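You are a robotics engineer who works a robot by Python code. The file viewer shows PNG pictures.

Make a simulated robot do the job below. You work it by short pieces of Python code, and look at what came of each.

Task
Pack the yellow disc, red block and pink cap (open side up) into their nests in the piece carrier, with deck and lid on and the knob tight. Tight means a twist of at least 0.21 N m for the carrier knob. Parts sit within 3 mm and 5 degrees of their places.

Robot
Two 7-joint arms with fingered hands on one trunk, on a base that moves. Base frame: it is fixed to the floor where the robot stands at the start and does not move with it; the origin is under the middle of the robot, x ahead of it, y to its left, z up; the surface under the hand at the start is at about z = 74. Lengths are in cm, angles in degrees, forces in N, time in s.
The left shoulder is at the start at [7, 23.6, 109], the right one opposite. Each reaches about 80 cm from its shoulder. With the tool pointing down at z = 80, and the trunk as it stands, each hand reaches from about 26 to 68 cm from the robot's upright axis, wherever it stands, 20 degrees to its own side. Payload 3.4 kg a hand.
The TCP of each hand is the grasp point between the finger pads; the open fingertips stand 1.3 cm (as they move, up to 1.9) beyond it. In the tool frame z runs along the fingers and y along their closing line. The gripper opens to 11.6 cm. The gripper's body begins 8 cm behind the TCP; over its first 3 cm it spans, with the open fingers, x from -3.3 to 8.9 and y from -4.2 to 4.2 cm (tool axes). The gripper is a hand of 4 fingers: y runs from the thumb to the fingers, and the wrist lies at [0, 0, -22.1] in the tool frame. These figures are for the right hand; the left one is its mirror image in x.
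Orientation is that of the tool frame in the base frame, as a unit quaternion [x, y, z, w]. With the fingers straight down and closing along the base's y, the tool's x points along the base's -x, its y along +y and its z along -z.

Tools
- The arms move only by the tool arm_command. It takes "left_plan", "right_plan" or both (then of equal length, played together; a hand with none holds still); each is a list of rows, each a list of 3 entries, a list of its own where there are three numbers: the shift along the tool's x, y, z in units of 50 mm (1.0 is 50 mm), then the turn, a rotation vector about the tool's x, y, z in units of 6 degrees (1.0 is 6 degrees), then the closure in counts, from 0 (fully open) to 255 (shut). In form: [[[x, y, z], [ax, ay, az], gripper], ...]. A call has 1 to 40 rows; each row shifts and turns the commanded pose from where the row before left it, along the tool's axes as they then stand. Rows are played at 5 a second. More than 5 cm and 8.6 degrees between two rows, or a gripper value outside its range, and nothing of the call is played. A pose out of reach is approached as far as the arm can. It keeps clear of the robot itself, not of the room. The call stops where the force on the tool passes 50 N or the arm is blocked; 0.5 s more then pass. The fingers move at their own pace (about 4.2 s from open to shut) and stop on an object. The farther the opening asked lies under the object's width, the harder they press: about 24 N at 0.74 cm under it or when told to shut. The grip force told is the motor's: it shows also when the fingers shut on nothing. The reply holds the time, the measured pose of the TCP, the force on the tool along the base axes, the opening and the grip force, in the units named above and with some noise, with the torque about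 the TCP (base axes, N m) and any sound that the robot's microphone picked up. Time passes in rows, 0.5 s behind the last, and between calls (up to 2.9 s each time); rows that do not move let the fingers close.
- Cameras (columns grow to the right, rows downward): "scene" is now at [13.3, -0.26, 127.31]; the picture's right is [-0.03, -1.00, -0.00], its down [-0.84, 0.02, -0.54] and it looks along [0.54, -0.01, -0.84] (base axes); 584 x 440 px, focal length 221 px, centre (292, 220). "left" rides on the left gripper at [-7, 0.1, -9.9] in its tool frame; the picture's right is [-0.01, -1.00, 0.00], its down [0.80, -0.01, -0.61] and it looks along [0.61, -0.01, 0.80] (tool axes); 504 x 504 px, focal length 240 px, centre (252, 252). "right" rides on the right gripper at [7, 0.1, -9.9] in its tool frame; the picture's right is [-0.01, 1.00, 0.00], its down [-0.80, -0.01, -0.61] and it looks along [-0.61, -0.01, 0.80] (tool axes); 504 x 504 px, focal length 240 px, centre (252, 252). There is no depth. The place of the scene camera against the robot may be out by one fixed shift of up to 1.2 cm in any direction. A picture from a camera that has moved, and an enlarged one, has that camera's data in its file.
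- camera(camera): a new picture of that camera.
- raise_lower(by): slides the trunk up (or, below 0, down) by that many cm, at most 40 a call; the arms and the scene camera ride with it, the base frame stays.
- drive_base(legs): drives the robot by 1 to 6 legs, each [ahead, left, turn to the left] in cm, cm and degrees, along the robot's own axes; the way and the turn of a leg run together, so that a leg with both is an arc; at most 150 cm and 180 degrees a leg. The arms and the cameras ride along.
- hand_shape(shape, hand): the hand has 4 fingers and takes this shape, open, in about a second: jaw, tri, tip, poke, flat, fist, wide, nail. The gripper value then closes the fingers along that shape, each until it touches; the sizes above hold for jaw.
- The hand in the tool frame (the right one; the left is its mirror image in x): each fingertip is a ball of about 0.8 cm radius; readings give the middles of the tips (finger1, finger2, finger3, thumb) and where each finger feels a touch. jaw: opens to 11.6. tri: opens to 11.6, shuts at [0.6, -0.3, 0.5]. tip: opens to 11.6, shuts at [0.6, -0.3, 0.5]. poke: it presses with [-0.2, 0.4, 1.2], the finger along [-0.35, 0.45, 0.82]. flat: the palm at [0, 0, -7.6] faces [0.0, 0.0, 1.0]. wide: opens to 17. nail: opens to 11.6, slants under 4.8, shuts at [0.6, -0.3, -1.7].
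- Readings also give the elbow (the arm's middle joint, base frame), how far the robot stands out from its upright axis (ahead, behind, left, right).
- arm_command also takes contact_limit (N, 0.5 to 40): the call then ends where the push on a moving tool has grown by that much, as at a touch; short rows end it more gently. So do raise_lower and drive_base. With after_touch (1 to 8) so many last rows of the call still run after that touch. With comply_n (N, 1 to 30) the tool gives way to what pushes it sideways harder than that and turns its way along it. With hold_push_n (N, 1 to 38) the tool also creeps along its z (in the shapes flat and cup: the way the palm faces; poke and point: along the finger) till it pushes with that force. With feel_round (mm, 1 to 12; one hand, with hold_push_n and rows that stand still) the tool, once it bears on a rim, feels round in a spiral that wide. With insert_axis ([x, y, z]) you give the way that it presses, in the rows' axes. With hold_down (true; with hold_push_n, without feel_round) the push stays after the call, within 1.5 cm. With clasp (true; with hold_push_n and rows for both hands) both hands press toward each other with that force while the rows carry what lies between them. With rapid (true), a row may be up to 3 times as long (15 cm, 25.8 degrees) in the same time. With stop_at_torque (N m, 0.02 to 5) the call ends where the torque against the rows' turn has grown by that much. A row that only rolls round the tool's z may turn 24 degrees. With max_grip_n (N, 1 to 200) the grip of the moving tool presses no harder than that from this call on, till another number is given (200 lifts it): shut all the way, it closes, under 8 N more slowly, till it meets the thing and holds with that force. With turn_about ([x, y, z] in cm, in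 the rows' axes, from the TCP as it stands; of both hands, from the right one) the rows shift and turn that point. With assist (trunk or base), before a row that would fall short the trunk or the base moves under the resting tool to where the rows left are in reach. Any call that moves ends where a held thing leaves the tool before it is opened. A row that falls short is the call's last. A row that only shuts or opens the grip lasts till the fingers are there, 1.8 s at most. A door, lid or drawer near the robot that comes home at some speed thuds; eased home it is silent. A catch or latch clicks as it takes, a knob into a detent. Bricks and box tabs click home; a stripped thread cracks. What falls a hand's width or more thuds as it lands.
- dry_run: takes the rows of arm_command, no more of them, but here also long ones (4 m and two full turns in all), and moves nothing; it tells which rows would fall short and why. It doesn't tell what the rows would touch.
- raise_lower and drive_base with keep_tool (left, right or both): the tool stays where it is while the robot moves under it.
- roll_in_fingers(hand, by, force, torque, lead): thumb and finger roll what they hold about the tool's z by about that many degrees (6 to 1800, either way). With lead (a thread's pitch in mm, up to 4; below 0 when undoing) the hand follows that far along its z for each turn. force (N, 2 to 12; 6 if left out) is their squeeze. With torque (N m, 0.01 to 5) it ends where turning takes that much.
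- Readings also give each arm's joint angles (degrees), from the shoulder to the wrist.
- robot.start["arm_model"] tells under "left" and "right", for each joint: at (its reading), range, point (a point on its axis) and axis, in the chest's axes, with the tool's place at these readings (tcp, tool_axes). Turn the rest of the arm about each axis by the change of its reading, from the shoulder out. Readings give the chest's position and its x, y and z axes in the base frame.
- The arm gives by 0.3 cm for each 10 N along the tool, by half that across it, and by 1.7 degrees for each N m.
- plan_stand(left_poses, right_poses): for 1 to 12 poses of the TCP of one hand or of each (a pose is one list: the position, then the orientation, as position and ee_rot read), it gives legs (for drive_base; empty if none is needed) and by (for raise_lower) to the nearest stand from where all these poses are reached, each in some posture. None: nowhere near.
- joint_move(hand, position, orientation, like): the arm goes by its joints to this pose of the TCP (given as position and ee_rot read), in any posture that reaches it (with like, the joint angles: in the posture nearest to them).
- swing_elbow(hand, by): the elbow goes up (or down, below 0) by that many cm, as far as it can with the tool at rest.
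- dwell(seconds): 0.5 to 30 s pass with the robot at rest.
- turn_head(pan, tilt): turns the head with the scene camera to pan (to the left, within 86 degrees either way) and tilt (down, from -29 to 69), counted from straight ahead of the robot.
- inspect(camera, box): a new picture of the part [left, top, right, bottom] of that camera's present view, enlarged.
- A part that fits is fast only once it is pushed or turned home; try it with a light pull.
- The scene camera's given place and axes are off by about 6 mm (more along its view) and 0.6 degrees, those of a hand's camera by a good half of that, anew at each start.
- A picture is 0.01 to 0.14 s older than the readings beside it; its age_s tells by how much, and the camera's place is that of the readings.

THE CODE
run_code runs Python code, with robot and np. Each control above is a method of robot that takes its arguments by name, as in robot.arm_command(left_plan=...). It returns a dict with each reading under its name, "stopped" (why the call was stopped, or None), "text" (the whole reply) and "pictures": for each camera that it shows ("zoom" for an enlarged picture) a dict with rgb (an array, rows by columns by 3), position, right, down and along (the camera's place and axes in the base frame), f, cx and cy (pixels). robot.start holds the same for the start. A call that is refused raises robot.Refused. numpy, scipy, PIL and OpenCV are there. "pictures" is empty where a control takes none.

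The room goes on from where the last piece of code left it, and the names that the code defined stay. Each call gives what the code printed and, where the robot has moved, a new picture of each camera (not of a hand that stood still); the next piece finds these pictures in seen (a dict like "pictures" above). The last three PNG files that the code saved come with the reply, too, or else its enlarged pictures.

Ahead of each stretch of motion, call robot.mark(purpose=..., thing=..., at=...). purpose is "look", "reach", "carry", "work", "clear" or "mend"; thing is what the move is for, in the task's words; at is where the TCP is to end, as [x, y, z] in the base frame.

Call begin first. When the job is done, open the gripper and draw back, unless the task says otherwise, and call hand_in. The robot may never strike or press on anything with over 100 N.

Request:
begin()

```text
The code runs in /workdir/runs/start0.
time: 0.0
left_position: [55.8, 18.63, 96.71]
left_ee_rot: [0.0, 1.0, 0.001, -0.001]
left_wrist_force: [0.0, -0.8, -0.7]
left_ft_torque: [0.01, 0.02, -0.02]
left_finger_gap: 11.56
left_grasp_force: 0.0
left_shape: jaw
left_fingertips: [[-2.0, 6.56, 0.5], [1.91, 6.62, 0.49], [1.83, -6.56, 0.5], [-1.89, -6.62, 0.46]]
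left_joint angles: [85.0, 29.5, -62.8, 73.5, -102.1, 112.1, -49.4]
left_elbow: [31.94, 34.95, 108.01]
right_position: [40.96, -24.01, 97.94]
right_ee_rot: [0.0, 1.0, 0.0, -0.001]
right_wrist_force: [0.3, 0.2, 0.9]
right_ft_torque: [0.03, 0.0, -0.02]
right_finger_gap: 11.6
right_grasp_force: 0.0
right_shape: jaw
right_fingertips: [[1.9, 6.63, 0.45], [-1.82, 6.59, 0.49], [-1.94, -6.65, 0.53], [1.9, -6.54, 0.49]]
right_joint angles: [77.6, 57.6, -54.6, 116.2, -85.0, 115.2, 147.7]
right_elbow: [23.57, -45.23, 106.96]
trunk travel left (down, up): [-59.7, 34.3]
robot x, y, heading: [-0.33, 0.01, -0.1]
stands out: [65.3, 26.3, 42.4, 52.9]
chest position: [0.29, -0.04, 109.02]
chest axes: [[1.0, 0.0, -0.003], [0.0, 1.0, 0.0004], [0.003, -0.0004, 1.0]]
head pan, tilt: [-1.5, 57.4]
at 0 s; pictures: scene, right, left
```

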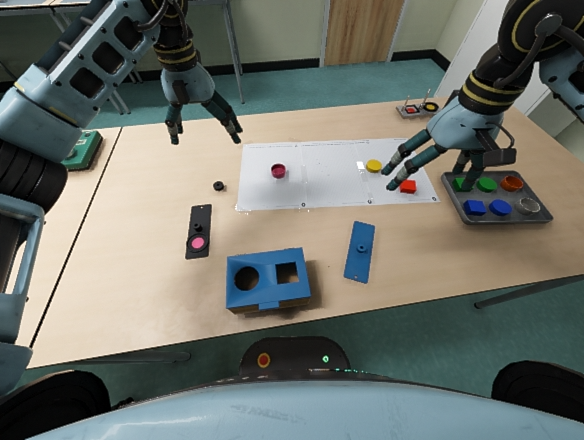

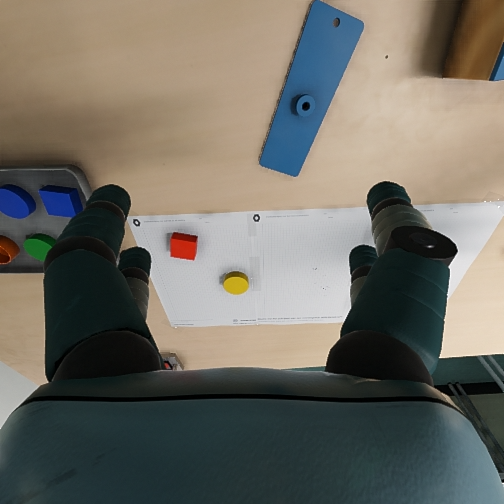

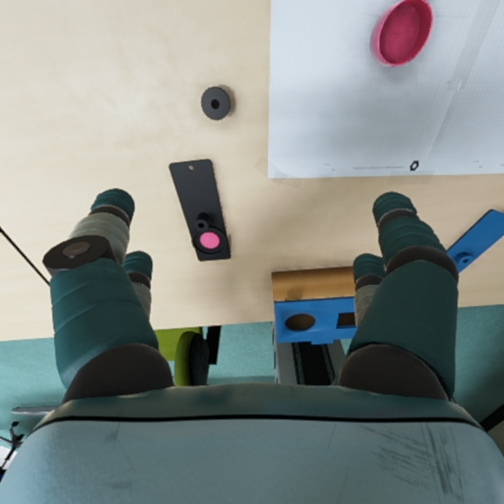

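```python
print(robot.start.keys())
print(robot.start['arm_model'])
for k,p in robot.start['pictures'].items():
    print(k,{a:b for a,b in p.items() if a!='rgb'})
from PIL import Image
def save(p,n): Image.fromarray(np.asarray(p['rgb']).astype('uint8')).save(n)
Z={}
Z['car']=robot.inspect(camera='scene',box=[215,230,325,330])['pictures']['zoom']
Z['blk']=robot.inspect(camera='scene',box=[160,170,260,270])['pictures']['zoom']
Z['blu']=robot.inspect(camera='scene',box=[315,205,405,295])['pictures']['zoom']
for k in Z: save(Z[k],k+'.png'); print(k,Z[k]['rgb'].shape,{a:b for a,b in Z[k].items() if a!='rgb'})
```

```text
dict_keys(['stopped', 'text', 'time', 'left_position', 'left_ee_rot', 'left_wrist_force', 'left_ft_torque', 'left_finger_gap', 'left_grasp_force', 'left_shape', 'left_fingertips', 'left_joint angles', 'left_elbow', 'right_position', 'right_ee_rot', 'right_wrist_force', 'right_ft_torque', 'right_finger_gap', 'right_grasp_force', 'right_shape', 'right_fingertips', 'right_joint angles', 'right_elbow', 'trunk travel left (down, up)', 'robot x, y, heading', 'stands out', 'chest position', 'chest axes', 'head pan, tilt', 'pictures', 'arm_model'])
{'left': {'at': [84.96, 29.46, -62.78, 73.48, -102.06, 112.14, -49.43], 'range': [[-66.0, 170.0], [-23.0, 147.0], [-147.0, 147.0], [2.0, 144.0], [-164.0, 164.0], [-115.0, 115.0], [-172.0, 172.0]], 'point': [[6.67, 16.96, 0.02], [6.67, 23.65, 0.02], [13.79, 27.69, -0.59], [31.76, 34.88, -0.81], [40.57, 31.02, 2.35], [55.05, 18.59, 10.2], [55.08, 18.59, 4.7]], 'axis': [[0.0, -1.0, 0.0004], [0.0849, 0.0004, 0.9964], [-0.8675, -0.4918, 0.0741], [0.1487, -0.3986, -0.905], [-0.7017, 0.6023, -0.3806], [0.6503, 0.7597, 0.0031], [-0.005, 0.0002, 1.0]], 'slides': [False, False, False, False, False, False, False], 'tcp': [55.16, 18.58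, -11.94], 'tool_axes': [[-1.0, -0.0001, -0.005], [-0.0001, 1.0, -0.0002], [0.005, -0.0002, -1.0]]}, 'right': {'at': [77.65, 57.56, -54.62, 116.16, -84.99, 115.17, 147.65], 'range': [[-66.0, 170.0], [-23.0, 147.0], [-147.0, 147.0], [2.0, 144.0], [-164.0, 164.0], [-115.0, 115.0], [-172.0, 172.0]], 'point': [[6.67, -16.88, 0.04], [6.67, -23.57, 0.04], [10.97, -30.49, -0.89], [23.29, -45.4, -1.84], [30.32, -39.59, 2.55], [40.27, -23.8, 11.37], [40.3, -23.81, 5.87]], 'axis': [[0.0, -1.0, 0.0004], [-0.211, -0.0004, -0.9775], [0.5243, -0.844, -0.1128], [-0.3057, -0.3103, 0.9002], [0.4821, 0.7648, 0.4273], [-0.8446, 0.5353, -0.0052], [0.0056, -0.001, -1.0]], 'slides': [False, False, False, False, False, False, False], 'tcp': [40.4, -23.82, -10.77], 'tool_axes': [[-1.0, 0.0003, -0.0056], [0.0003, 1.0, -0.001], [0.0056, -0.001, -1.0]]}}
scene {'position': array([ 13.3 ,  -0.26, 127.31]), 'right': array([-2.680e-02, -9.996e-01, -3.000e-04]), 'down': array([-0.8437,  0.0228, -0.5364]), 'along': array([ 0.5362, -0.0141, -0.844 ]), 'f': 220.6, 'cx': 292.0, 'cy': 220.0, 'age_s': 0.051}
right {'position': array([ 33.97, -23.71, 107.87]), 'right': array([1.e-02, 1.e+00, 2.e-04]), 'down': array([ 0.7951, -0.0081,  0.6064]), 'along': array([ 0.6063, -0.006 , -0.7952]), 'f': 239.5, 'cx': 252.0, 'cy': 252.0, 'age_s': 0.02}
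left {'position': array([ 62.72,  18.53, 106.7 ]), 'right': array([ 7.8e-03, -1.0e+00,  1.0e-04]), 'down': array([-0.7934, -0.0062,  0.6086]), 'along': array([-0.6086, -0.0048, -0.7934]), 'f': 239.5, 'cx': 252.0, 'cy': 252.0, 'age_s': 0.041}
car (440, 584, 3) {'position': array([ 13.3 ,  -0.26, 127.31]), 'right': array([-2.680e-02, -9.996e-01, -3.000e-04]), 'down': array([-0.8437,  0.0228, -0.5364]), 'along': array([ 0.5362, -0.0141, -0.844 ]), 'f': 970.5, 'cx': 388.8, 'cy': -44.0, 'age_s': 0.051}
blk (440, 584, 3) {'position': array([ 13.3 ,  -0.26, 127.31]), 'right': array([-2.680e-02, -9.996e-01, -3.000e-04]), 'down': array([-0.8437,  0.0228, -0.5364]), 'along': array([ 0.5362, -0.0141, -0.844 ]), 'f': 970.5, 'cx': 652.8, 'cy': 220.0, 'age_s': 0.051}
blu (440, 584, 3) {'position': array([ 13.3 ,  -0.26, 127.31]), 'right': array([-2.680e-02, -9.996e-01, -3.000e-04]), 'down': array([-0.8437,  0.0228, -0.5364]), 'along': array([ 0.5362, -0.0141, -0.844 ]), 'f': 1078.4, 'cx': -40.4, 'cy': 73.3, 'age_s': 0.051}
at 0 s; pictures: car.png, blk.png, blu.png
```

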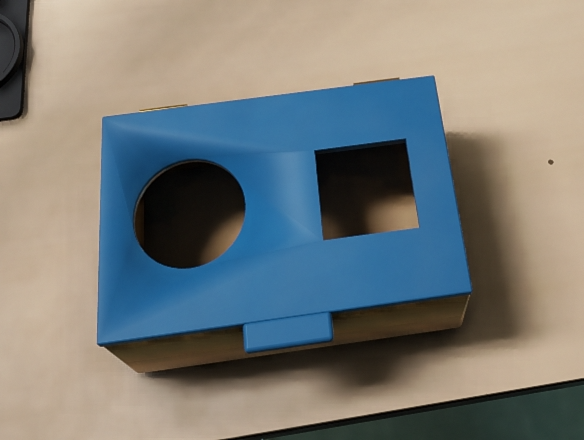

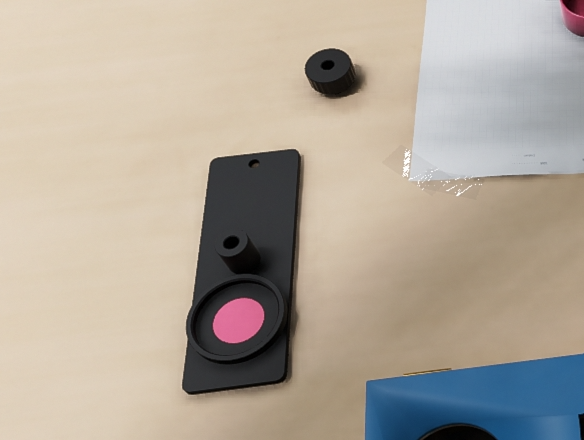

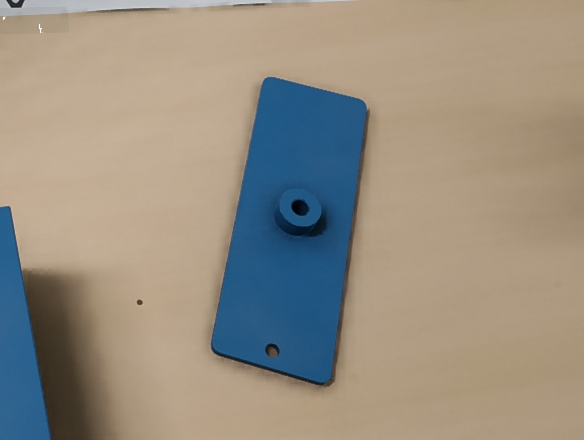

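```python
Z['base']=robot.inspect(camera='scene',box=[385,80,455,132])['pictures']['zoom']
Z['pcs']=robot.inspect(camera='scene',box=[350,140,440,210])['pictures']['zoom']
Z['cap']=robot.inspect(camera='scene',box=[245,145,315,197])['pictures']['zoom']
for k in ['base','pcs','cap']: save(Z[k],k+'.png'); print(k,Z[k]['rgb'].shape,{a:b for a,b in Z[k].items() if a in('f','cx','cy')})
```

```text
base (440, 584, 3) {'f': 1840.3, 'cx': -775.9, 'cy': 1171.1}
pcs (440, 584, 3) {'f': 1386.5, 'cx': -355.4, 'cy': 502.9}
cap (440, 584, 3) {'f': 1840.3, 'cx': 392.1, 'cy': 628.8}
at 0 s; pictures: base.png, pcs.png, cap.png
```

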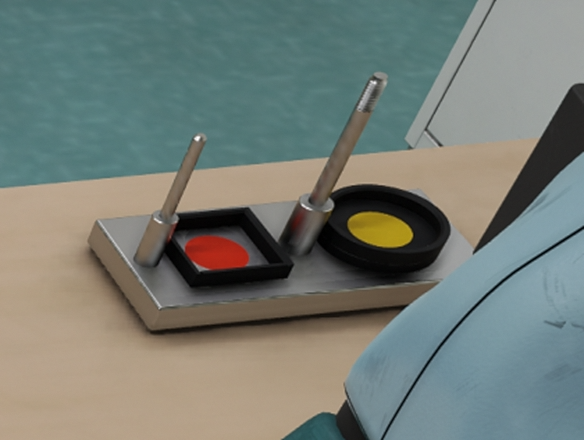

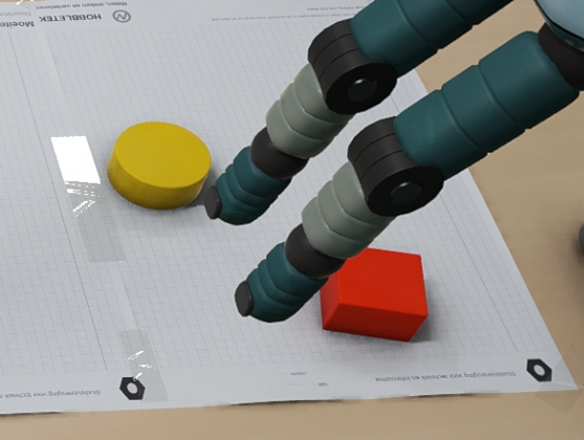

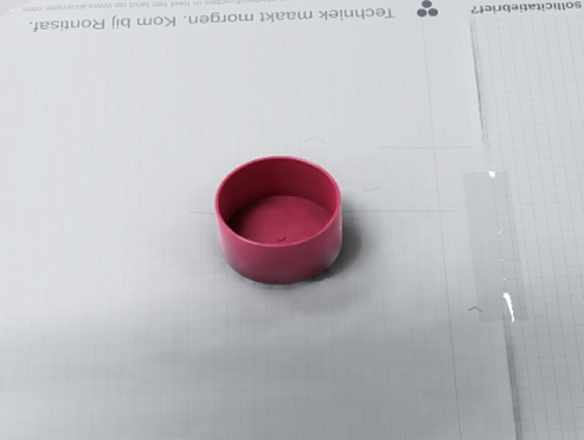

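```python
from scipy.spatial.transform import Rotation as Rot
import cv2
def ray(p,u,v):
    d=np.array(p['along'])+(u-p['cx'])/p['f']*np.array(p['right'])+(v-p['cy'])/p['f']*np.array(p['down'])
    return np.array(p['position'],float),d
def onz(p,u,v,z):
    o,d=ray(p,u,v); return o+d*(z-o[2])/d[2]
def proj(p,X):
    X=np.array(X,float)-p['position']
    zz=X@p['along']
    return np.stack([p['cx']+p['f']*(X@p['right'])/zz,p['cy']+p['f']*(X@p['down'])/zz],-1)
def tri(obs):
    A=np.zeros((3,3));b=np.zeros(3)
    for p,u,v in obs:
        o,d=ray(p,u,v);d=d/np.linalg.norm(d);M=np.eye(3)-np.outer(d,d);A+=M;b+=M@o
    X=np.linalg.solve(A,b)
    res=[]
    for p,u,v in obs:
        o,d=ray(p,u,v);d=d/np.linalg.norm(d);res.append(np.linalg.norm(np.cross(X-o,d)))
    return X,np.round(res,2)
np.set_printoptions(precision=2,suppress=True)
S0=robot.start['pictures']
p=Z['base']
for n,uv,z in [('c1',(96,221),75.2),('c2',(160,310),75.2),('c2b',(152,331),74),('c3',(422,190),75.2),('pin',(146,260),75.2),('post',(293,248),75.2),('red',(217,252),75.2),('yel',(380,229),75.2)]:
    print(n,onz(p,*uv,z))
for uv in [(30,368),(300,320),(584,275),(584,160),(520,110),(400,100),(120,127),(30,345)]:
    print(uv,onz(S0['scene'],*uv,74))
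for h in ['left','right']:
    r=robot.plan_stand(**{h+'_poses':[[100,-55,78,0,1,0,0],[100,-55,92,0,1,0,0]]})
    print(r['text'] if r else r)
r=robot.plan_stand(left_poses=[[100,-55,78,0,1,0,0],[100,-55,92,0,1,0,0]],right_poses=[[100,-55,78,0,1,0,0],[100,-55,92,0,1,0,0]])
print(r)
```

```text
c1 [101.41 -46.15  75.2 ]
c2 [ 93.89 -47.1   75.2 ]
c2b [ 94.06 -47.27  74.  ]
c3 [103.71 -63.45  75.2 ]
pin [ 98.   -47.65  75.2 ]
post [ 98.82 -55.18  75.2 ]
red [ 98.58 -51.33  75.2 ]
yel [100.33 -60.06  75.2 ]
(30, 368) [13.39 52.38 74.  ]
(300, 320) [20.79 -2.22 74.  ]
(584, 275) [ 29.13 -72.83  74.  ]
(584, 160) [  69.03 -102.79   74.  ]
(520, 110) [ 99.17 -98.09  74.  ]
(400, 100) [108.08 -50.05  74.  ]
(120, 127) [92.09 64.96 74.  ]
(30, 345) [17.48 54.84 74.  ]
legs: [[82.5, -112.5, 0.0]]
by: 0.0
legs: [[120.0, 7.5, 0.0]]
by: 0.0
{'stopped': None, 'text': 'legs: None\nby: None', 'legs': None, 'by': None, 'pictures': {}}
at 0 s; pictures: scene
```

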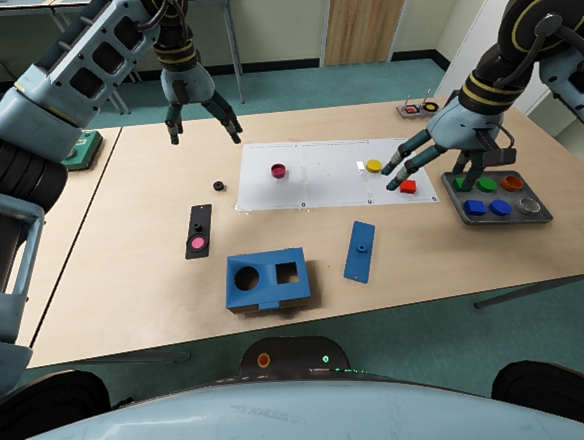

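```python
robot.mark(purpose='look',thing='way round the table to the piece carrier',at=[41,-24,98])
r=robot.turn_head(pan=-65,tilt=45)
print(r['text'])
```

```text
time: 1.7
left_position: [55.76, 18.63, 96.7]
left_ee_rot: [0.0, 1.0, 0.001, -0.001]
left_wrist_force: [-0.7, 0.9, -0.1]
left_ft_torque: [0.02, 0.01, -0.03]
left_finger_gap: 11.56
left_grasp_force: 0.0
left_shape: jaw
left_fingertips: [[-2.0, 6.56, 0.5], [1.91, 6.62, 0.49], [1.83, -6.56, 0.5], [-1.89, -6.62, 0.46]]
left_joint angles: [84.9, 29.5, -62.8, 73.5, -102.0, 112.2, -49.4]
left_elbow: [31.94, 34.95, 108.01]
right_position: [40.98, -24.05, 97.98]
right_ee_rot: [0.0, 1.0, 0.0, -0.001]
right_wrist_force: [0.4, -0.6, 1.5]
right_ft_torque: [0.0, 0.0, -0.03]
right_finger_gap: 11.6
right_grasp_force: 0.1
right_shape: jaw
right_fingertips: [[1.9, 6.63, 0.45], [-1.82, 6.59, 0.49], [-1.94, -6.65, 0.53], [1.9, -6.54, 0.49]]
right_joint angles: [77.7, 57.6, -54.6, 116.0, -84.9, 115.2, 147.6]
right_elbow: [23.57, -45.23, 106.96]
trunk travel left (down, up): [-59.7, 34.3]
robot x, y, heading: [-0.33, 0.01, -0.1]
stands out: [65.3, 26.3, 42.5, 52.9]
chest position: [0.29, -0.05, 109.02]
chest axes: [[1.0, 0.0, -0.003], [0.0, 1.0, 0.0004], [0.003, -0.0004, 1.0]]
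head pan, tilt: [-64.9, 45.1]
at 2 s; pictures: scene
```

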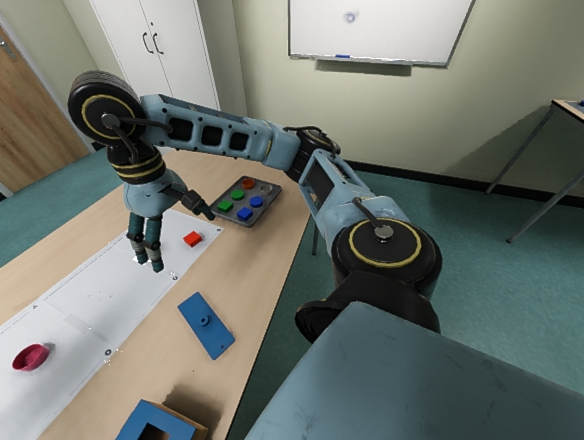

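```python
S1=seen['scene']
print({a:b for a,b in S1.items() if a!='rgb'})
for uv in [(360,169),(450,186),(583,213),(508,241),(490,197),(90,155),(5,200),(315,254)]:
    print(uv,onz(S1,*uv,0))
for uv in [(226,439),(312,215),(165,149),(262,163),(295,177),(0,268),(120,190)]:
    print('tab',uv,onz(S1,*uv,74))
for uv in [(436,92),(527,115),(553,90),(584,120),(446,70),(435,57),(575,158)]:
    print('S0',uv,onz(S0['scene'],*uv,0))
a=robot.inspect(camera='scene',box=[130,60,350,226])['pictures']['zoom']
save(a,'a.png')
Image.fromarray(S0['scene']['rgb'][0:200,400:584]).resize((920,1000),Image.LANCZOS).save('b.png')
```

```text
{'position': array([  9.36,  -8.56, 129.19]), 'right': array([-0.91, -0.42,  0.  ]), 'down': array([-0.3 ,  0.64, -0.71]), 'along': array([ 0.3 , -0.64, -0.71]), 'f': 220.6, 'cx': 292.0, 'cy': 220.0, 'age_s': 0.05}
(360, 169) [  30.08 -226.14    0.  ]
(450, 186) [ -56.56 -233.4     0.  ]
(583, 213) [-158.63 -238.94    0.  ]
(508, 241) [ -93.98 -174.39    0.  ]
(490, 197) [ -89.53 -230.22    0.  ]
(90, 155) [ 321.07 -121.6     0.  ]
(5, 200) [308.72 -37.78   0.  ]
(315, 254) [  34.   -100.97    0.  ]
tab (226, 439) [19.86 -3.7  74.  ]
tab (312, 215) [ 27.01 -63.71  74.  ]
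tab (165, 149) [113.84 -77.28  74.  ]
tab (262, 163) [ 61.5  -86.82  74.  ]
tab (295, 177) [ 42.52 -82.93  74.  ]
tab (0, 268) [100.52  -4.69  74.  ]
tab (120, 190) [103.04 -44.13  74.  ]
S0 (436, 92) [ 254.15 -162.65    0.  ]
S0 (527, 115) [ 209.82 -235.81    0.  ]
S0 (553, 90) [ 254.71 -291.92    0.  ]
S0 (584, 120) [ 200.31 -285.6     0.  ]
S0 (446, 70) [ 303.03 -193.4     0.  ]
S0 (435, 57) [ 338.   -193.26    0.  ]
S0 (575, 158) [ 148.93 -239.39    0.  ]
at 2 s; pictures: a.png, b.png
```

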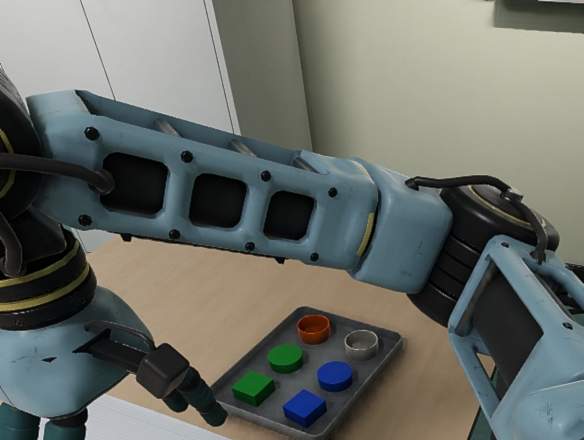

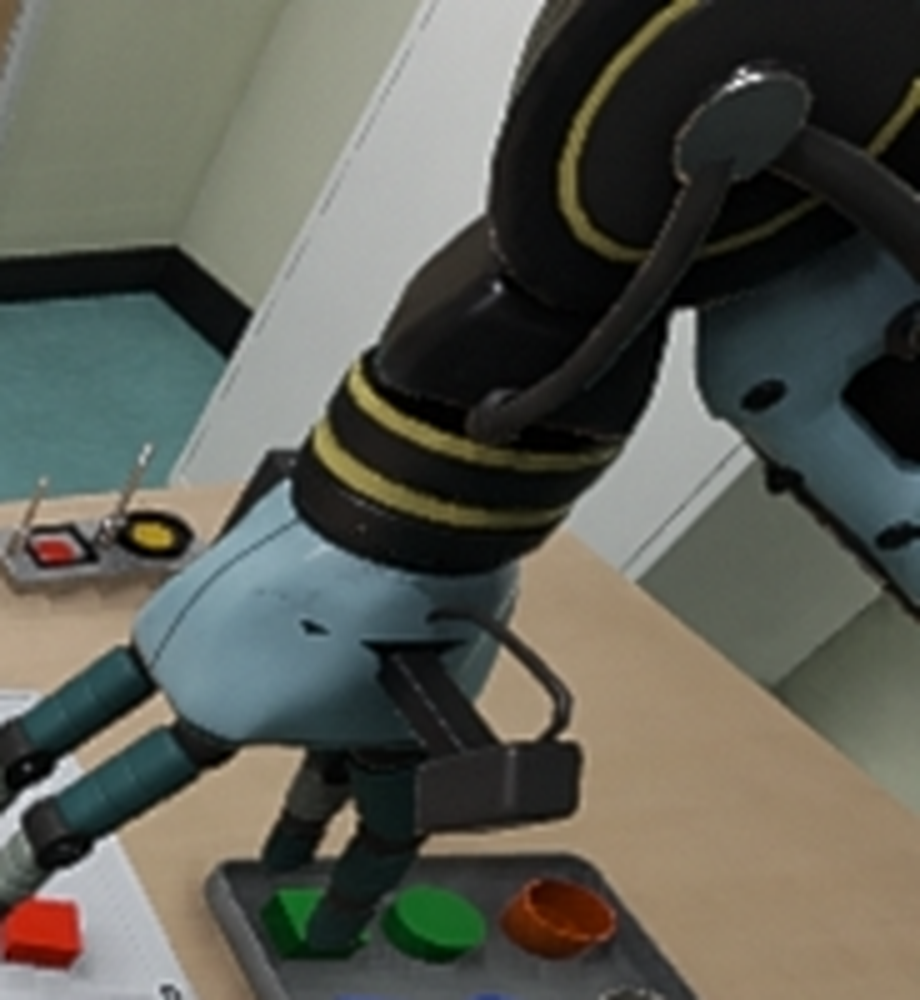

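```python
def zoom(cam,box,name=None):
    p=robot.inspect(camera=cam,box=[int(round(b)) for b in box])['pictures']['zoom']
    p['cam']=cam
    if name: Z[name]=p; save(p,name+'.png')
    return p
for n,b in [('r_lid',[220,0,402,182]),('r_pcs',[160,210,260,310]),('r_boss',[263,63,347,147])]:
    p=zoom('right',b,n); print(n,p['rgb'].shape,{a:b for a,b in p.items() if a!='rgb'})
for x in [70,75,80,85,90,95]:
    r=robot.plan_stand(right_poses=[[x,-55,78,0,1,0,0]])
    print(x,r['legs'],r['by'])
```

```text
r_lid (504, 504, 3) {'position': array([ 33.99, -23.75, 107.92]), 'right': array([0.01, 1.  , 0.  ]), 'down': array([ 0.8 , -0.01,  0.61]), 'along': array([ 0.61, -0.01, -0.8 ]), 'f': 663.1, 'cx': 88.6, 'cy': 697.8, 'age_s': 0.052, 'cam': 'right'}
r_pcs (504, 504, 3) {'position': array([ 33.99, -23.75, 107.92]), 'right': array([0.01, 1.  , 0.  ]), 'down': array([ 0.8 , -0.01,  0.61]), 'along': array([ 0.61, -0.01, -0.8 ]), 'f': 1206.9, 'cx': 463.7, 'cy': 211.7, 'age_s': 0.052, 'cam': 'right'}
r_boss (504, 504, 3) {'position': array([ 33.99, -23.75, 107.92]), 'right': array([0.01, 1.  , 0.  ]), 'down': array([ 0.8 , -0.01,  0.61]), 'along': array([ 0.61, -0.01, -0.8 ]), 'f': 1436.8, 'cx': -66.0, 'cy': 1134.0, 'age_s': 0.052, 'cam': 'right'}
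70 [[22.5, -15.0, 0.0]] 0.0
75 [[22.5, -22.5, 0.0]] -10.0
80 [[22.5, -22.5, 0.0], [0.0, 0.0, 15.0]] -10.0
85 [[22.5, -30.0, 0.0], [0.0, 0.0, 30.0]] 0.0
90 [[22.5, -37.5, 0.0], [0.0, 0.0, 30.0]] -10.0
95 [[22.5, -37.5, 0.0], [0.0, 0.0, 30.0]] -10.0
at 2 s; pictures: scene, r_lid.png, r_pcs.png, r_boss.png
```

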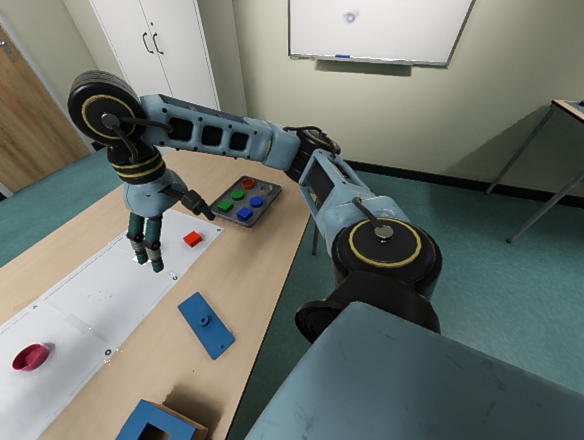

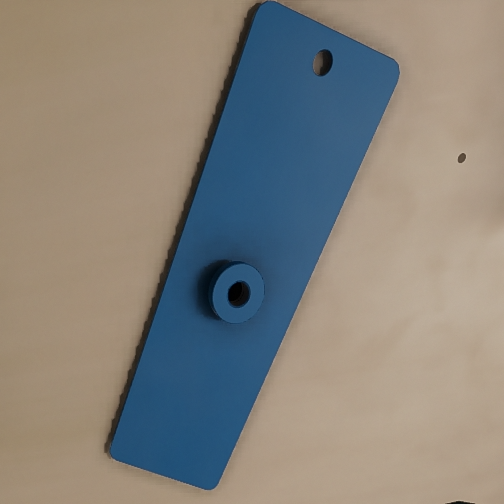

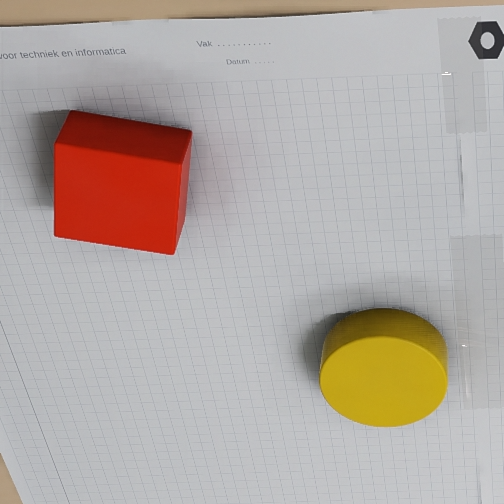

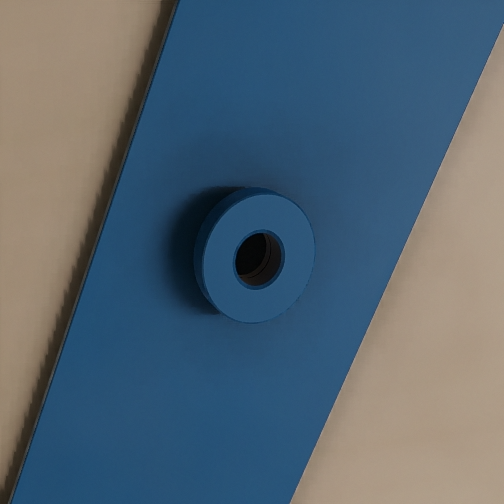

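```python
for n,b in [('l_deck',[140,150,260,270]),('l_knob',[175,61,259,145]),('l_cap',[360,0,444,84])]:
    p=zoom('left',b,n); print(n,p['rgb'].shape,{a:b for a,b in p.items() if a!='rgb'})
```

```text
l_deck (504, 504, 3) {'position': array([ 62.7 ,  18.52, 106.69]), 'right': array([ 0.01, -1.  , -0.  ]), 'down': array([-0.79, -0.01,  0.61]), 'along': array([-0.61, -0.  , -0.79]), 'f': 1005.7, 'cx': 470.4, 'cy': 428.4, 'age_s': 0.04, 'cam': 'left'}
l_knob (504, 504, 3) {'position': array([ 62.7 ,  18.52, 106.69]), 'right': array([ 0.01, -1.  , -0.  ]), 'down': array([-0.79, -0.01,  0.61]), 'along': array([-0.61, -0.  , -0.79]), 'f': 1436.8, 'cx': 462.0, 'cy': 1146.0, 'age_s': 0.04, 'cam': 'left'}
l_cap (504, 504, 3) {'position': array([ 62.7 ,  18.52, 106.69]), 'right': array([ 0.01, -1.  , -0.  ]), 'down': array([-0.79, -0.01,  0.61]), 'along': array([-0.61, -0.  , -0.79]), 'f': 1436.8, 'cx': -648.0, 'cy': 1512.0, 'age_s': 0.04, 'cam': 'left'}
at 2 s; pictures: l_deck.png, l_knob.png, l_cap.png
```

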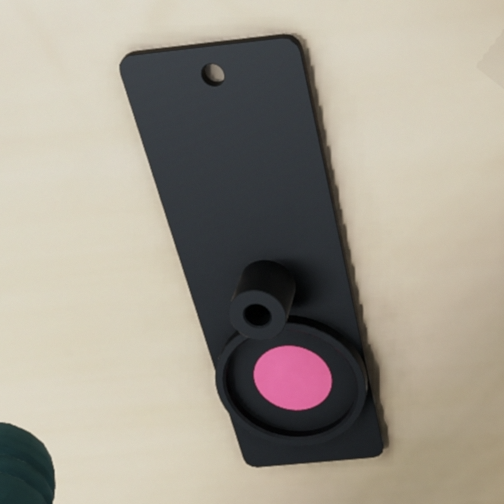

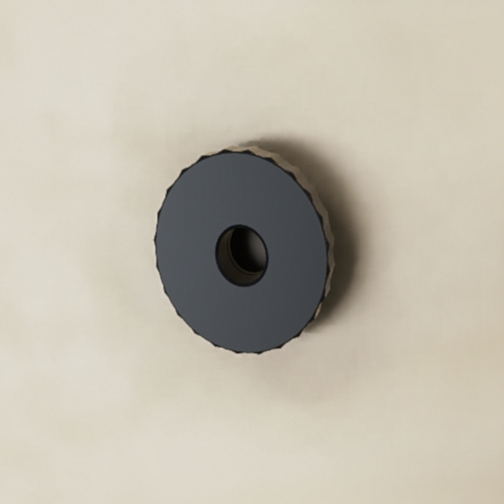

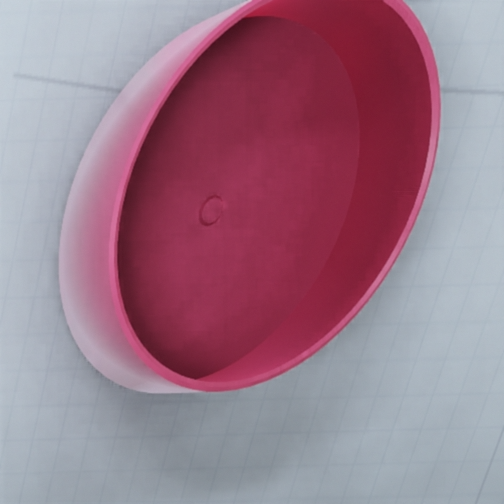

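```python
from scipy.optimize import least_squares
def height(p,bot,top,z0=74):
    B=onz(p,*bot,z0)
    s=least_squares(lambda z:onz(p,*top,z[0])[:2]-B[:2],[z0+2])
    return s.x[0]-z0,B,s.fun
p=Z['r_pcs']
print(height(p,(71,110),(56,143)),height(p,(192,130),(187,164)))
C=np.array([onz(p,*uv,76.2) for uv in [(56,143),(187,164),(175,254),(54,236)]]);print(C,C.mean(0),[ (np.linalg.norm(C[i]-C[i-1]).round(2),np.degrees(np.arctan2(*(C[i]-C[i-1])[1::-1])).round(1)) for i in range(4)])
print('disc',height(p,(386,308),(384,336)))
C=np.array([onz(p,*uv,76.0) for uv in [(320,380),(448,382),(384,336),(385,427)]]);print(C,C.mean(0),np.linalg.norm(C[0]-C[1]),np.linalg.norm(C[2]-C[3]))
p=Z['r_lid']
C=np.array([onz(p,*uv,74.4) for uv in [(262,-4),(404,64),(214,493),(108,458)]]);print('lid',C,C.mean(0),[ (np.linalg.norm(C[i]-C[i-1]).round(2),np.degrees(np.arctan2(*(C[i]-C[i-1])[1::-1])).round(1)) for i in range(4)])
print('hole',onz(p,323,62,74.4),onz(p,313,62,74.4)-onz(p,333,62,74.4))
p=Z['r_boss']
print('boss',onz(p,259,259,75.8),onz(p,203,262,75.8)-onz(p,315,256,75.8),onz(p,237,260,75.8)-onz(p,281,258,75.8))
print(tri([(Z['r_boss'],259,259),(Z['blu'],300,207)]),tri([(Z['r_lid'],323,62),(Z['blu'],272,351)]))
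print('deck boss',tri([(Z['l_deck'],257,314),(Z['blk'],231,242)]),'hole',tri([(Z['l_deck'],212,75),(Z['blk'],254,163)]),'pink',tri([(Z['l_deck'],293,378),(Z['blk'],238,320)]))
print('knob',tri([(Z['l_knob'],242,255),(Z['blk'],328,65)]))
p=Z['l_knob'];print(onz(p,156,250,75.6)-onz(p,329,255,75.6),onz(p,216,254,75.6)-onz(p,268,256,75.6))
p=Z['l_deck'];print('deck boss d',onz(p,229,312,77.6)-onz(p,285,316,77.6),onz(p,243,313,77.6)-onz(p,271,315,77.6),'ring',onz(p,216,378,75)-onz(p,368,382,75),onz(p,224,378,75)-onz(p,360,382,75))
p=Z['cap'];print('cap',height(p,(280,284),(279,247)),onz(p,216,203,76.8)-onz(p,341,199,76.8),onz(p,279,201,76.8))
a=zoom('left',[150,290,420,400],'a')
```

```text
(np.float64(1.9368444707409935), array([ 55.43, -36.98,  74.  ]), array([0.01, 0.02])) (np.float64(1.8934864570445455), array([ 56.26, -33.08,  74.  ]), array([0.07, 0.17]))
[[ 55.26 -36.85  76.2 ]
 [ 56.11 -32.83  76.2 ]
 [ 59.83 -33.79  76.2 ]
 [ 59.01 -37.73  76.2 ]] [ 57.55 -35.3   76.2 ] [(np.float64(3.85), np.float64(166.9)), (np.float64(4.11), np.float64(78.0)), (np.float64(3.84), np.float64(-14.5)), (np.float64(4.02), np.float64(-101.8))]
disc (np.float64(1.5306670424413937), array([ 64.32, -26.96,  74.  ]), array([0., 0.]))
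[[ 66.09 -29.4   76.  ]
 [ 66.24 -24.64  76.  ]
 [ 63.88 -26.91  76.  ]
 [ 68.65 -27.11  76.  ]] [ 66.22 -27.02  76.  ] 4.759111958136859 4.773466719825199
lid [[ 28.53 -17.57  74.4 ]
 [ 30.33 -12.09  74.4 ]
 [ 46.33 -17.41  74.4 ]
 [ 44.5  -22.87  74.4 ]] [ 37.42 -17.49  74.4 ] [(np.float64(16.82), np.float64(161.6)), (np.float64(5.77), np.float64(71.9)), (np.float64(16.86), np.float64(-18.4)), (np.float64(5.76), np.float64(-108.5))]
hole [ 30.24 -15.08  74.4 ] [-0.01 -0.73  0.  ]
boss [ 37.39 -17.53  75.8 ] [ 0.08 -2.14  0.  ] [ 0.02 -0.84  0.  ]
(array([ 36.91, -18.04,  77.27]), array([0.39, 0.39])) (array([ 30.03, -15.67,  75.62]), array([0.44, 0.44]))
deck boss (array([44.68, 25.29, 76.52]), array([0.53, 0.53])) hole (array([52.19, 26.12, 74.38]), array([0.57, 0.57])) pink (array([40.45, 24.79, 74.3 ]), array([0.51, 0.51]))
knob (array([59.7 , 22.01, 75.47]), array([0.6, 0.6]))
[0.05 3.19 0.  ] [0.02 0.96 0.  ]
deck boss d [0.14 1.86 0.  ] [0.07 0.93 0.  ] ring [0.14 5.81 0.  ] [0.14 5.19 0.  ]
cap (np.float64(2.0203879377578033), array([63.2 ,  2.79, 74.  ]), array([ 0.  , -0.07])) [-0.08  4.77  0.  ] [64.84  2.69 76.8 ]
at 2 s; pictures: a.png
```

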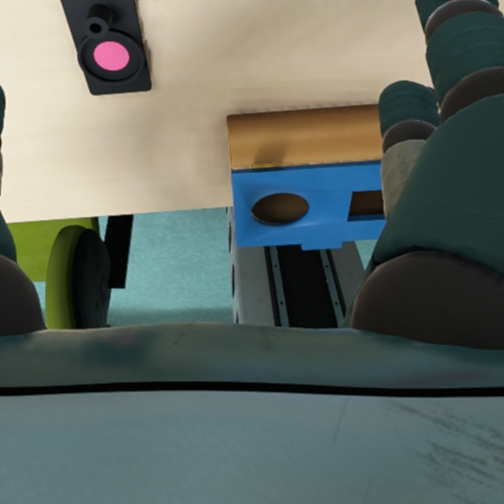

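```python
from PIL import ImageDraw
def show(p,name,box=None,s=2,polys=(),gamma=1.0,pts=()):
    im=np.asarray(p['rgb']).astype(float)
    im=(255*(im/255)**gamma).astype('uint8')
    if box is None: box=[0,0,im.shape[1],im.shape[0]]
    I=Image.fromarray(im).crop(box).resize((int((box[2]-box[0])*s),int((box[3]-box[1])*s)),Image.BICUBIC)
    d=ImageDraw.Draw(I)
    for P in polys:
        uv=(proj(p,P)-np.array(box[:2]))*s
        d.line([tuple(x) for x in uv],fill=(0,255,0),width=1)
    for P in pts:
        u,v=(proj(p,P)-np.array(box[:2]))*s
        d.line([(u-5,v),(u+5,v)],fill=(255,0,255));d.line([(u,v-5),(u,v+5)],fill=(255,0,255))
    I.save(name)
show(Z['base'],'a.png',[130,180,330,320],5,gamma=0.5)
show(Z['base'],'b.png',[270,60,470,290],4,gamma=0.6)
show(Z['r_pcs'],'c.png',[30,90,210,270],5,gamma=0.8)
```

```text
at 2 s; pictures: a.png, b.png, c.png
```

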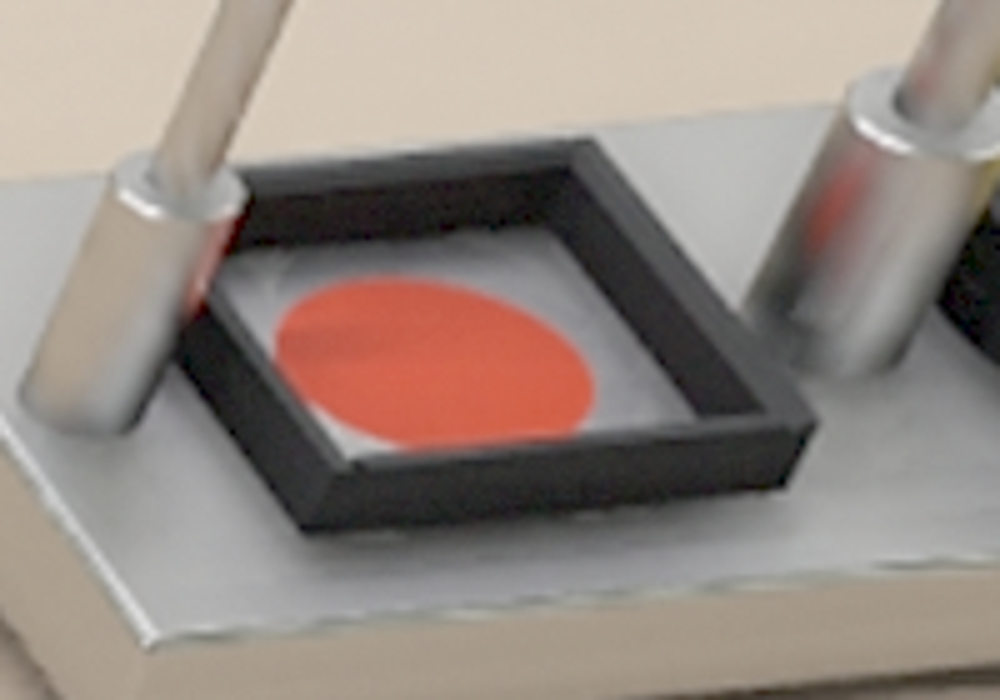

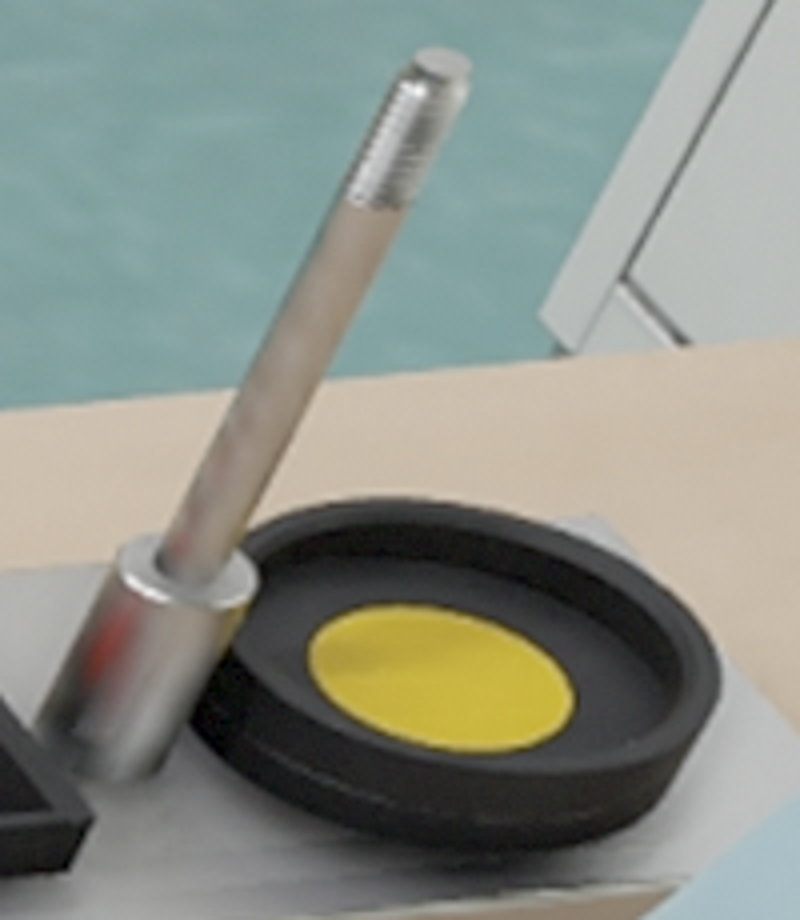

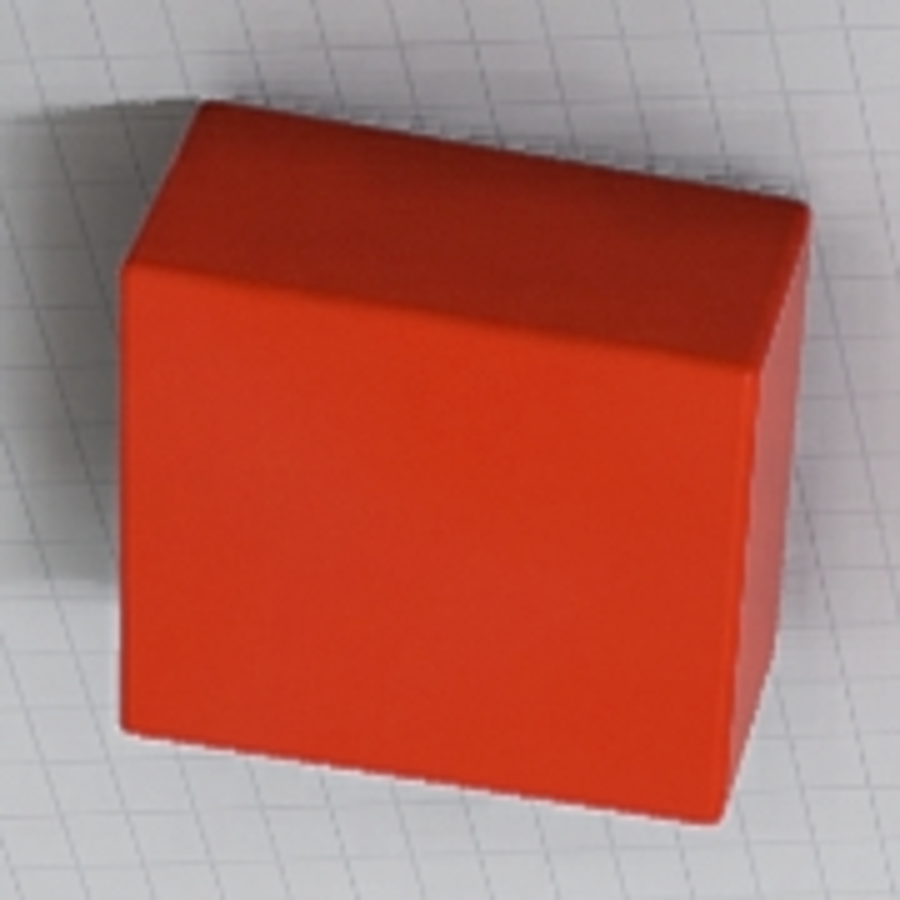

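```python
p=Z['base']
A=lambda u,v:(130+u/5,180+v/5)
B=lambda u,v:(270+u/4,60+v/4)
print('plate',height(p,(152,331),A(152,643)))
print('wall',height(p,A(304,531),A(333,474),75.2),height(p,A(785,488),A(819,424),75.2))
C=np.array([onz(p,*A(*uv),75.9) for uv in [(333,474),(819,424),(592,136)]]);print(C,[(np.linalg.norm(C[i]-C[i-1]).round(2),np.degrees(np.arctan2(*(C[i]-C[i-1])[1::-1])).round(1)) for i in (1,2)])
C=np.array([onz(p,*A(*uv),75.9) for uv in [(352,458),(768,413),(572,163)]]);print(C,[(np.linalg.norm(C[i]-C[i-1]).round(2),np.degrees(np.arctan2(*(C[i]-C[i-1])[1::-1])).round(1)) for i in (1,2)])
print('post sh',height(p,B(102,738),B(189,571),75.2),'top',height(p,B(102,738),B(441,65),75.2),'thr',height(p,B(102,738),B(380,190),75.2))
print('pin sh',height(p,A(83,398),A(181,186),75.2),'top',height(p,A(83,398),(201,137),75.2))
p=Z['r_pcs'];D=lambda u,v:(30+u/5,90+v/5)
C=np.array([onz(p,*D(*uv),75.95) for uv in [(122,262),(757,367),(723,826),(121,732)]]);print(C,C.mean(0),[ (np.linalg.norm(C[i]-C[i-1]).round(2),np.degrees(np.arctan2(*(C[i]-C[i-1])[1::-1])).round(1)) for i in range(4)])
print(height(p,D(203,98),D(122,262)),height(p,D(812,203),D(757,367)))
```

```text
plate (np.float64(1.1371960219222075), array([ 94.06, -47.27,  74.  ]), array([0.04, 0.07]))
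wall (np.float64(0.5867372095464987), array([ 95.77, -49.16,  75.2 ]), array([-0.01, -0.02])) (np.float64(0.6549569895404801), array([ 96.35, -54.05,  75.2 ]), array([-0.  , -0.01]))
[[ 95.58 -49.07  75.9 ]
 [ 96.27 -54.01  75.9 ]
 [101.22 -53.42  75.9 ]] [(np.float64(4.98), np.float64(-82.0)), (np.float64(4.98), np.float64(6.7))]
[[ 95.84 -49.33  75.9 ]
 [ 96.47 -53.58  75.9 ]
 [100.75 -53.07  75.9 ]] [(np.float64(4.29), np.float64(-81.5)), (np.float64(4.32), np.float64(6.7))]
post sh (np.float64(2.105532373025241), array([ 99.11, -55.41,  75.2 ]), array([-0.01, -0.01])) top (np.float64(7.979183724176096), array([ 99.11, -55.41,  75.2 ]), array([0.03, 0.04])) thr (np.float64(6.593010588911582), array([ 99.11, -55.41,  75.2 ]), array([0.01, 0.02]))
pin sh (np.float64(2.14068409474622), array([ 98.04, -47.69,  75.2 ]), array([-0.02, -0.03])) top (np.float64(5.939330179839089), array([ 98.04, -47.69,  75.2 ]), array([-0., -0.]))
[[ 55.41 -37.    75.95]
 [ 56.26 -33.08  75.95]
 [ 60.09 -33.89  75.95]
 [ 59.22 -37.83  75.95]] [ 57.74 -35.45  75.95] [(np.float64(3.91), np.float64(167.7)), (np.float64(4.02), np.float64(77.7)), (np.float64(3.91), np.float64(-12.0)), (np.float64(4.04), np.float64(-102.3))]
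(np.float64(1.9524941798544546), array([ 55.41, -36.99,  74.  ]), array([-0.01, -0.01])) (np.float64(1.9269422226067547), array([ 56.28, -33.07,  74.  ]), array([-0.  , -0.01]))
at 2 s; pictures: none, as the robot has not moved
```

```python
from scipy.spatial.transform import Slerp
ST={}
def upd(r):
    for k,v in r.items():
        if k not in('pictures','text'): ST[k]=v
    ST['last']=r
    return r
def pose(h): return np.array(ST[h+'_position'],float),Rot.from_quat(ST[h+'_ee_rot'])
R0=Rot.from_quat([0,1,0,0])
def Rd(yaw): return Rot.from_euler('z',yaw,degrees=True)*R0
def yaw_of(R):
    M=(R*R0.inv()).as_matrix(); return np.degrees(np.arctan2(M[1,0],M[0,0]))
def brief(r,hands=('left','right')):
    upd(r)
    print('t',r.get('time'),'stopped',r['stopped'],'base',ST['robot x, y, heading'],'chest',ST['chest position'])
    known=('time','left_','right_','trunk travel','robot x','stands out','chest ','head pan')
    for l in r['text'].split('\n'):
        if not l.startswith(known): print('  >>',l)
    for h in hands:
        p,R=pose(h)
        print(' ',h,p,'yaw %.1f'%yaw_of(R),'zax',np.degrees(R.apply([0,0,1])[:2]),'F',ST[h+'_wrist_force'],'T',ST[h+'_ft_torque'],'gap',ST[h+'_finger_gap'],'grip',ST[h+'_grasp_force'])
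        print('    tips',ST[h+'_fingertips'],'q',ST[h+'_joint angles'])
        for k in r:
            if k.startswith(h+'_') and k[len(h)+1:] not in('position','ee_rot','wrist_force','ft_torque','finger_gap','grasp_force','shape','fingertips','joint angles','elbow'): print('    ',k,r[k])
    return r
def base(): return np.array(ST['robot x, y, heading'],float)
robot.mark(purpose='reach',thing='red block',at=[57.7,-35.4,76])
upd(robot.turn_head(pan=0,tilt=50))
upd(robot.drive_base(legs=[[11,-33,0]]))
r=brief(robot.hand_shape(shape='tri',hand='right'))
```

```text
t 6.8 stopped None base [10.99, -33.41, 0.0] chest [11.25, -33.37, 109.08]
  left [ 66.69 -14.77  96.73] yaw 0.0 zax [-0.11  0.11] F [-0.4, -0.5, 0.0] T [0.03, 0.0, 0.02] gap 11.56 grip 0.1
    tips [[-2.0, 6.56, 0.5], [1.91, 6.62, 0.49], [1.83, -6.56, 0.5], [-1.89, -6.62, 0.46]] q [85.0, 29.5, -62.8, 73.5, -102.0, 112.2, -49.4]
  right [ 52.02 -57.21  97.95] yaw 0.0 zax [-0.11  0.  ] F [1.0, -0.2, 0.4] T [-0.01, -0.02, 0.01] gap 11.6 grip 0.0
    tips [[1.9, 6.63, 0.45], [-1.82, 6.59, 0.49], [-1.94, -6.65, 0.53], [1.9, -6.54, 0.49]] q [77.6, 57.6, -54.6, 116.1, -85.0, 115.2, 147.6]
at 7 s; pictures: scene, right, left
```

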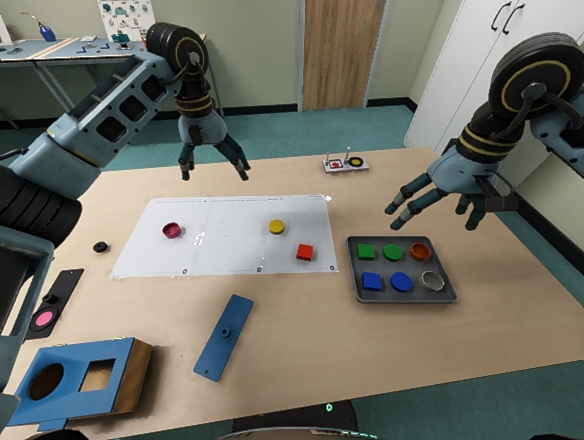

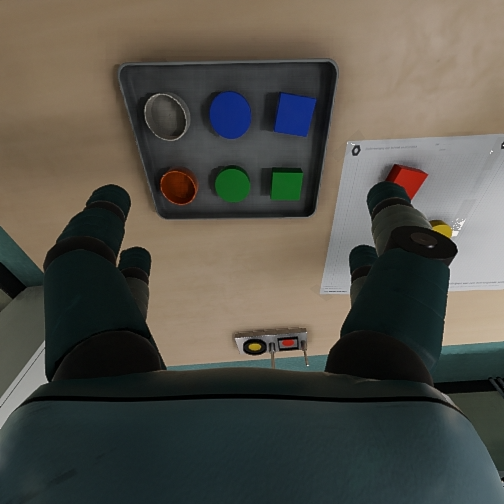

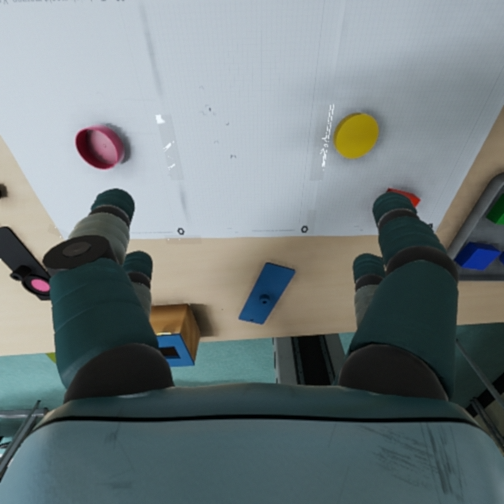

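```python
SZ={'scene':(584,440),'left':(504,504),'right':(504,504)}
def cam(c):
    r=robot.camera(camera=c); p=r['pictures'][c]; p['cam']=c; return p
def zoom_at(c,X,w=84,name=None,full=None):
    f=full if full is not None else cam(c)
    u,v=proj(f,X); W,H=SZ[c]; h=w*H/W
    l=min(max(u-w/2,0),W-w); t=min(max(v-h/2,0),H-h)
    return zoom(c,[l,t,l+w,t+h],name)
def rect(p,C,half,res=0.02,yaw=0):
    # top view of the plane z=C[2]; columns along +x', rows along -y'
    n=int(2*half/res); g=(np.arange(n)+0.5)*res-half
    a,b=np.meshgrid(g,-g); c,s=np.cos(np.radians(yaw)),np.sin(np.radians(yaw))
    P=np.stack([C[0]+a*c-b*s,C[1]+a*s+b*c,np.full_like(a,C[2])],-1)
    uv=proj(p,P).astype('float32')-0.5
    return cv2.remap(np.asarray(p['rgb']).astype('uint8'),uv[...,0],uv[...,1],cv2.INTER_CUBIC),P
S2=seen['scene']
HEX={'h%d'%i:onz(S2,*uv,74) for i,uv in enumerate([(332.5,268),(259.5,270),(185,272)])}
print(HEX)
OBS=[]
STAND=[1]
def sight_hex(cams,name='hex.png'):
    tiles=[]
    for c in cams:
        f=cam(c)
        for k,X in HEX.items():
            u,v=proj(f,X)
            if (X-f['position'])@f['along']<3 or not(6<u<SZ[c][0]-6 and 6<v<SZ[c][1]-6): continue
            p=zoom_at(c,X,full=f)
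            im,P=rect(p,X,2.5,0.025)
            g=cv2.GaussianBlur(im.astype(float).mean(2),(0,0),1)
            bg=np.percentile(g,75); m=(g<bg*0.55).astype('uint8')
            n,lab,st,ce=cv2.connectedComponentsWithStats(m)
            ok=None
            for i in range(1,n):
                if 40<st[i,2]<75 and 40<st[i,3]<75 and 1200<st[i,4]<3200 and lab[int(ce[i][1]),int(ce[i][0])]!=i and st[i,0]>0 and st[i,1]>0 and st[i,0]+st[i,2]<200 and st[i,1]+st[i,3]<200: ok=i
            if ok is None: continue
            from scipy.ndimage import binary_fill_holes
            Q=P[binary_fill_holes(lab==ok)].mean(0)
            q={a:b for a,b in p.items() if a!='rgb'}
            OBS.append((k,STAND[0],q,proj(p,Q))); print(len(OBS)-1,c,k,Q,st[ok,2:])
            tiles.append(im)
    if tiles and name: Image.fromarray(np.hstack(tiles)).save(name)
sight_hex(['scene','left','right'])
zoom_at('left',[66.3,-27,75.5],name='l_disc')
zoom_at('scene',[62,-31,75],name='s_pcs');
for uv in [(404,146),(430,147),(583,333),(583,356),(518,207),(583,266),(518,197)]: print(uv,onz(S2,*uv,0),onz(S2,*uv,74))
```

```text
{'h0': array([ 53.58, -44.4 ,  74.  ]), 'h1': array([ 53.02, -24.62,  74.  ]), 'h2': array([52.46, -4.67, 74.  ])}
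0 scene h0 [ 53.62 -44.32  74.  ] [  55   48 1606]
1 scene h1 [ 53.09 -24.51  74.  ] [  55   48 1574]
2 scene h2 [52.58 -4.59 74.  ] [  53   47 1501]
3 left h1 [ 53.3  -23.33  74.  ] [  54   49 1584]
4 left h2 [52.7  -3.41 74.  ] [  53   47 1506]
5 right h0 [ 53.76 -43.18  74.  ] [  54   48 1561]
(404, 146) [ 233.53 -151.45    0.  ] [113.46 -83.4   74.  ]
(430, 147) [ 231.58 -178.03    0.  ] [112.63 -94.66  74.  ]
(583, 333) [  53.95 -187.82    0.  ] [ 37.39 -98.81  74.  ]
(583, 356) [  43.47 -178.94    0.  ] [ 32.94 -95.04  74.  ]
(518, 207) [ 145.51 -213.55    0.  ] [  76.17 -109.71   74.  ]
(583, 266) [  93.35 -221.2     0.  ] [  54.08 -112.94   74.  ]
(518, 197) [ 156.86 -221.02    0.  ] [  80.98 -112.87   74.  ]
at 7 s; pictures: hex.png, l_disc.png, s_pcs.png
```

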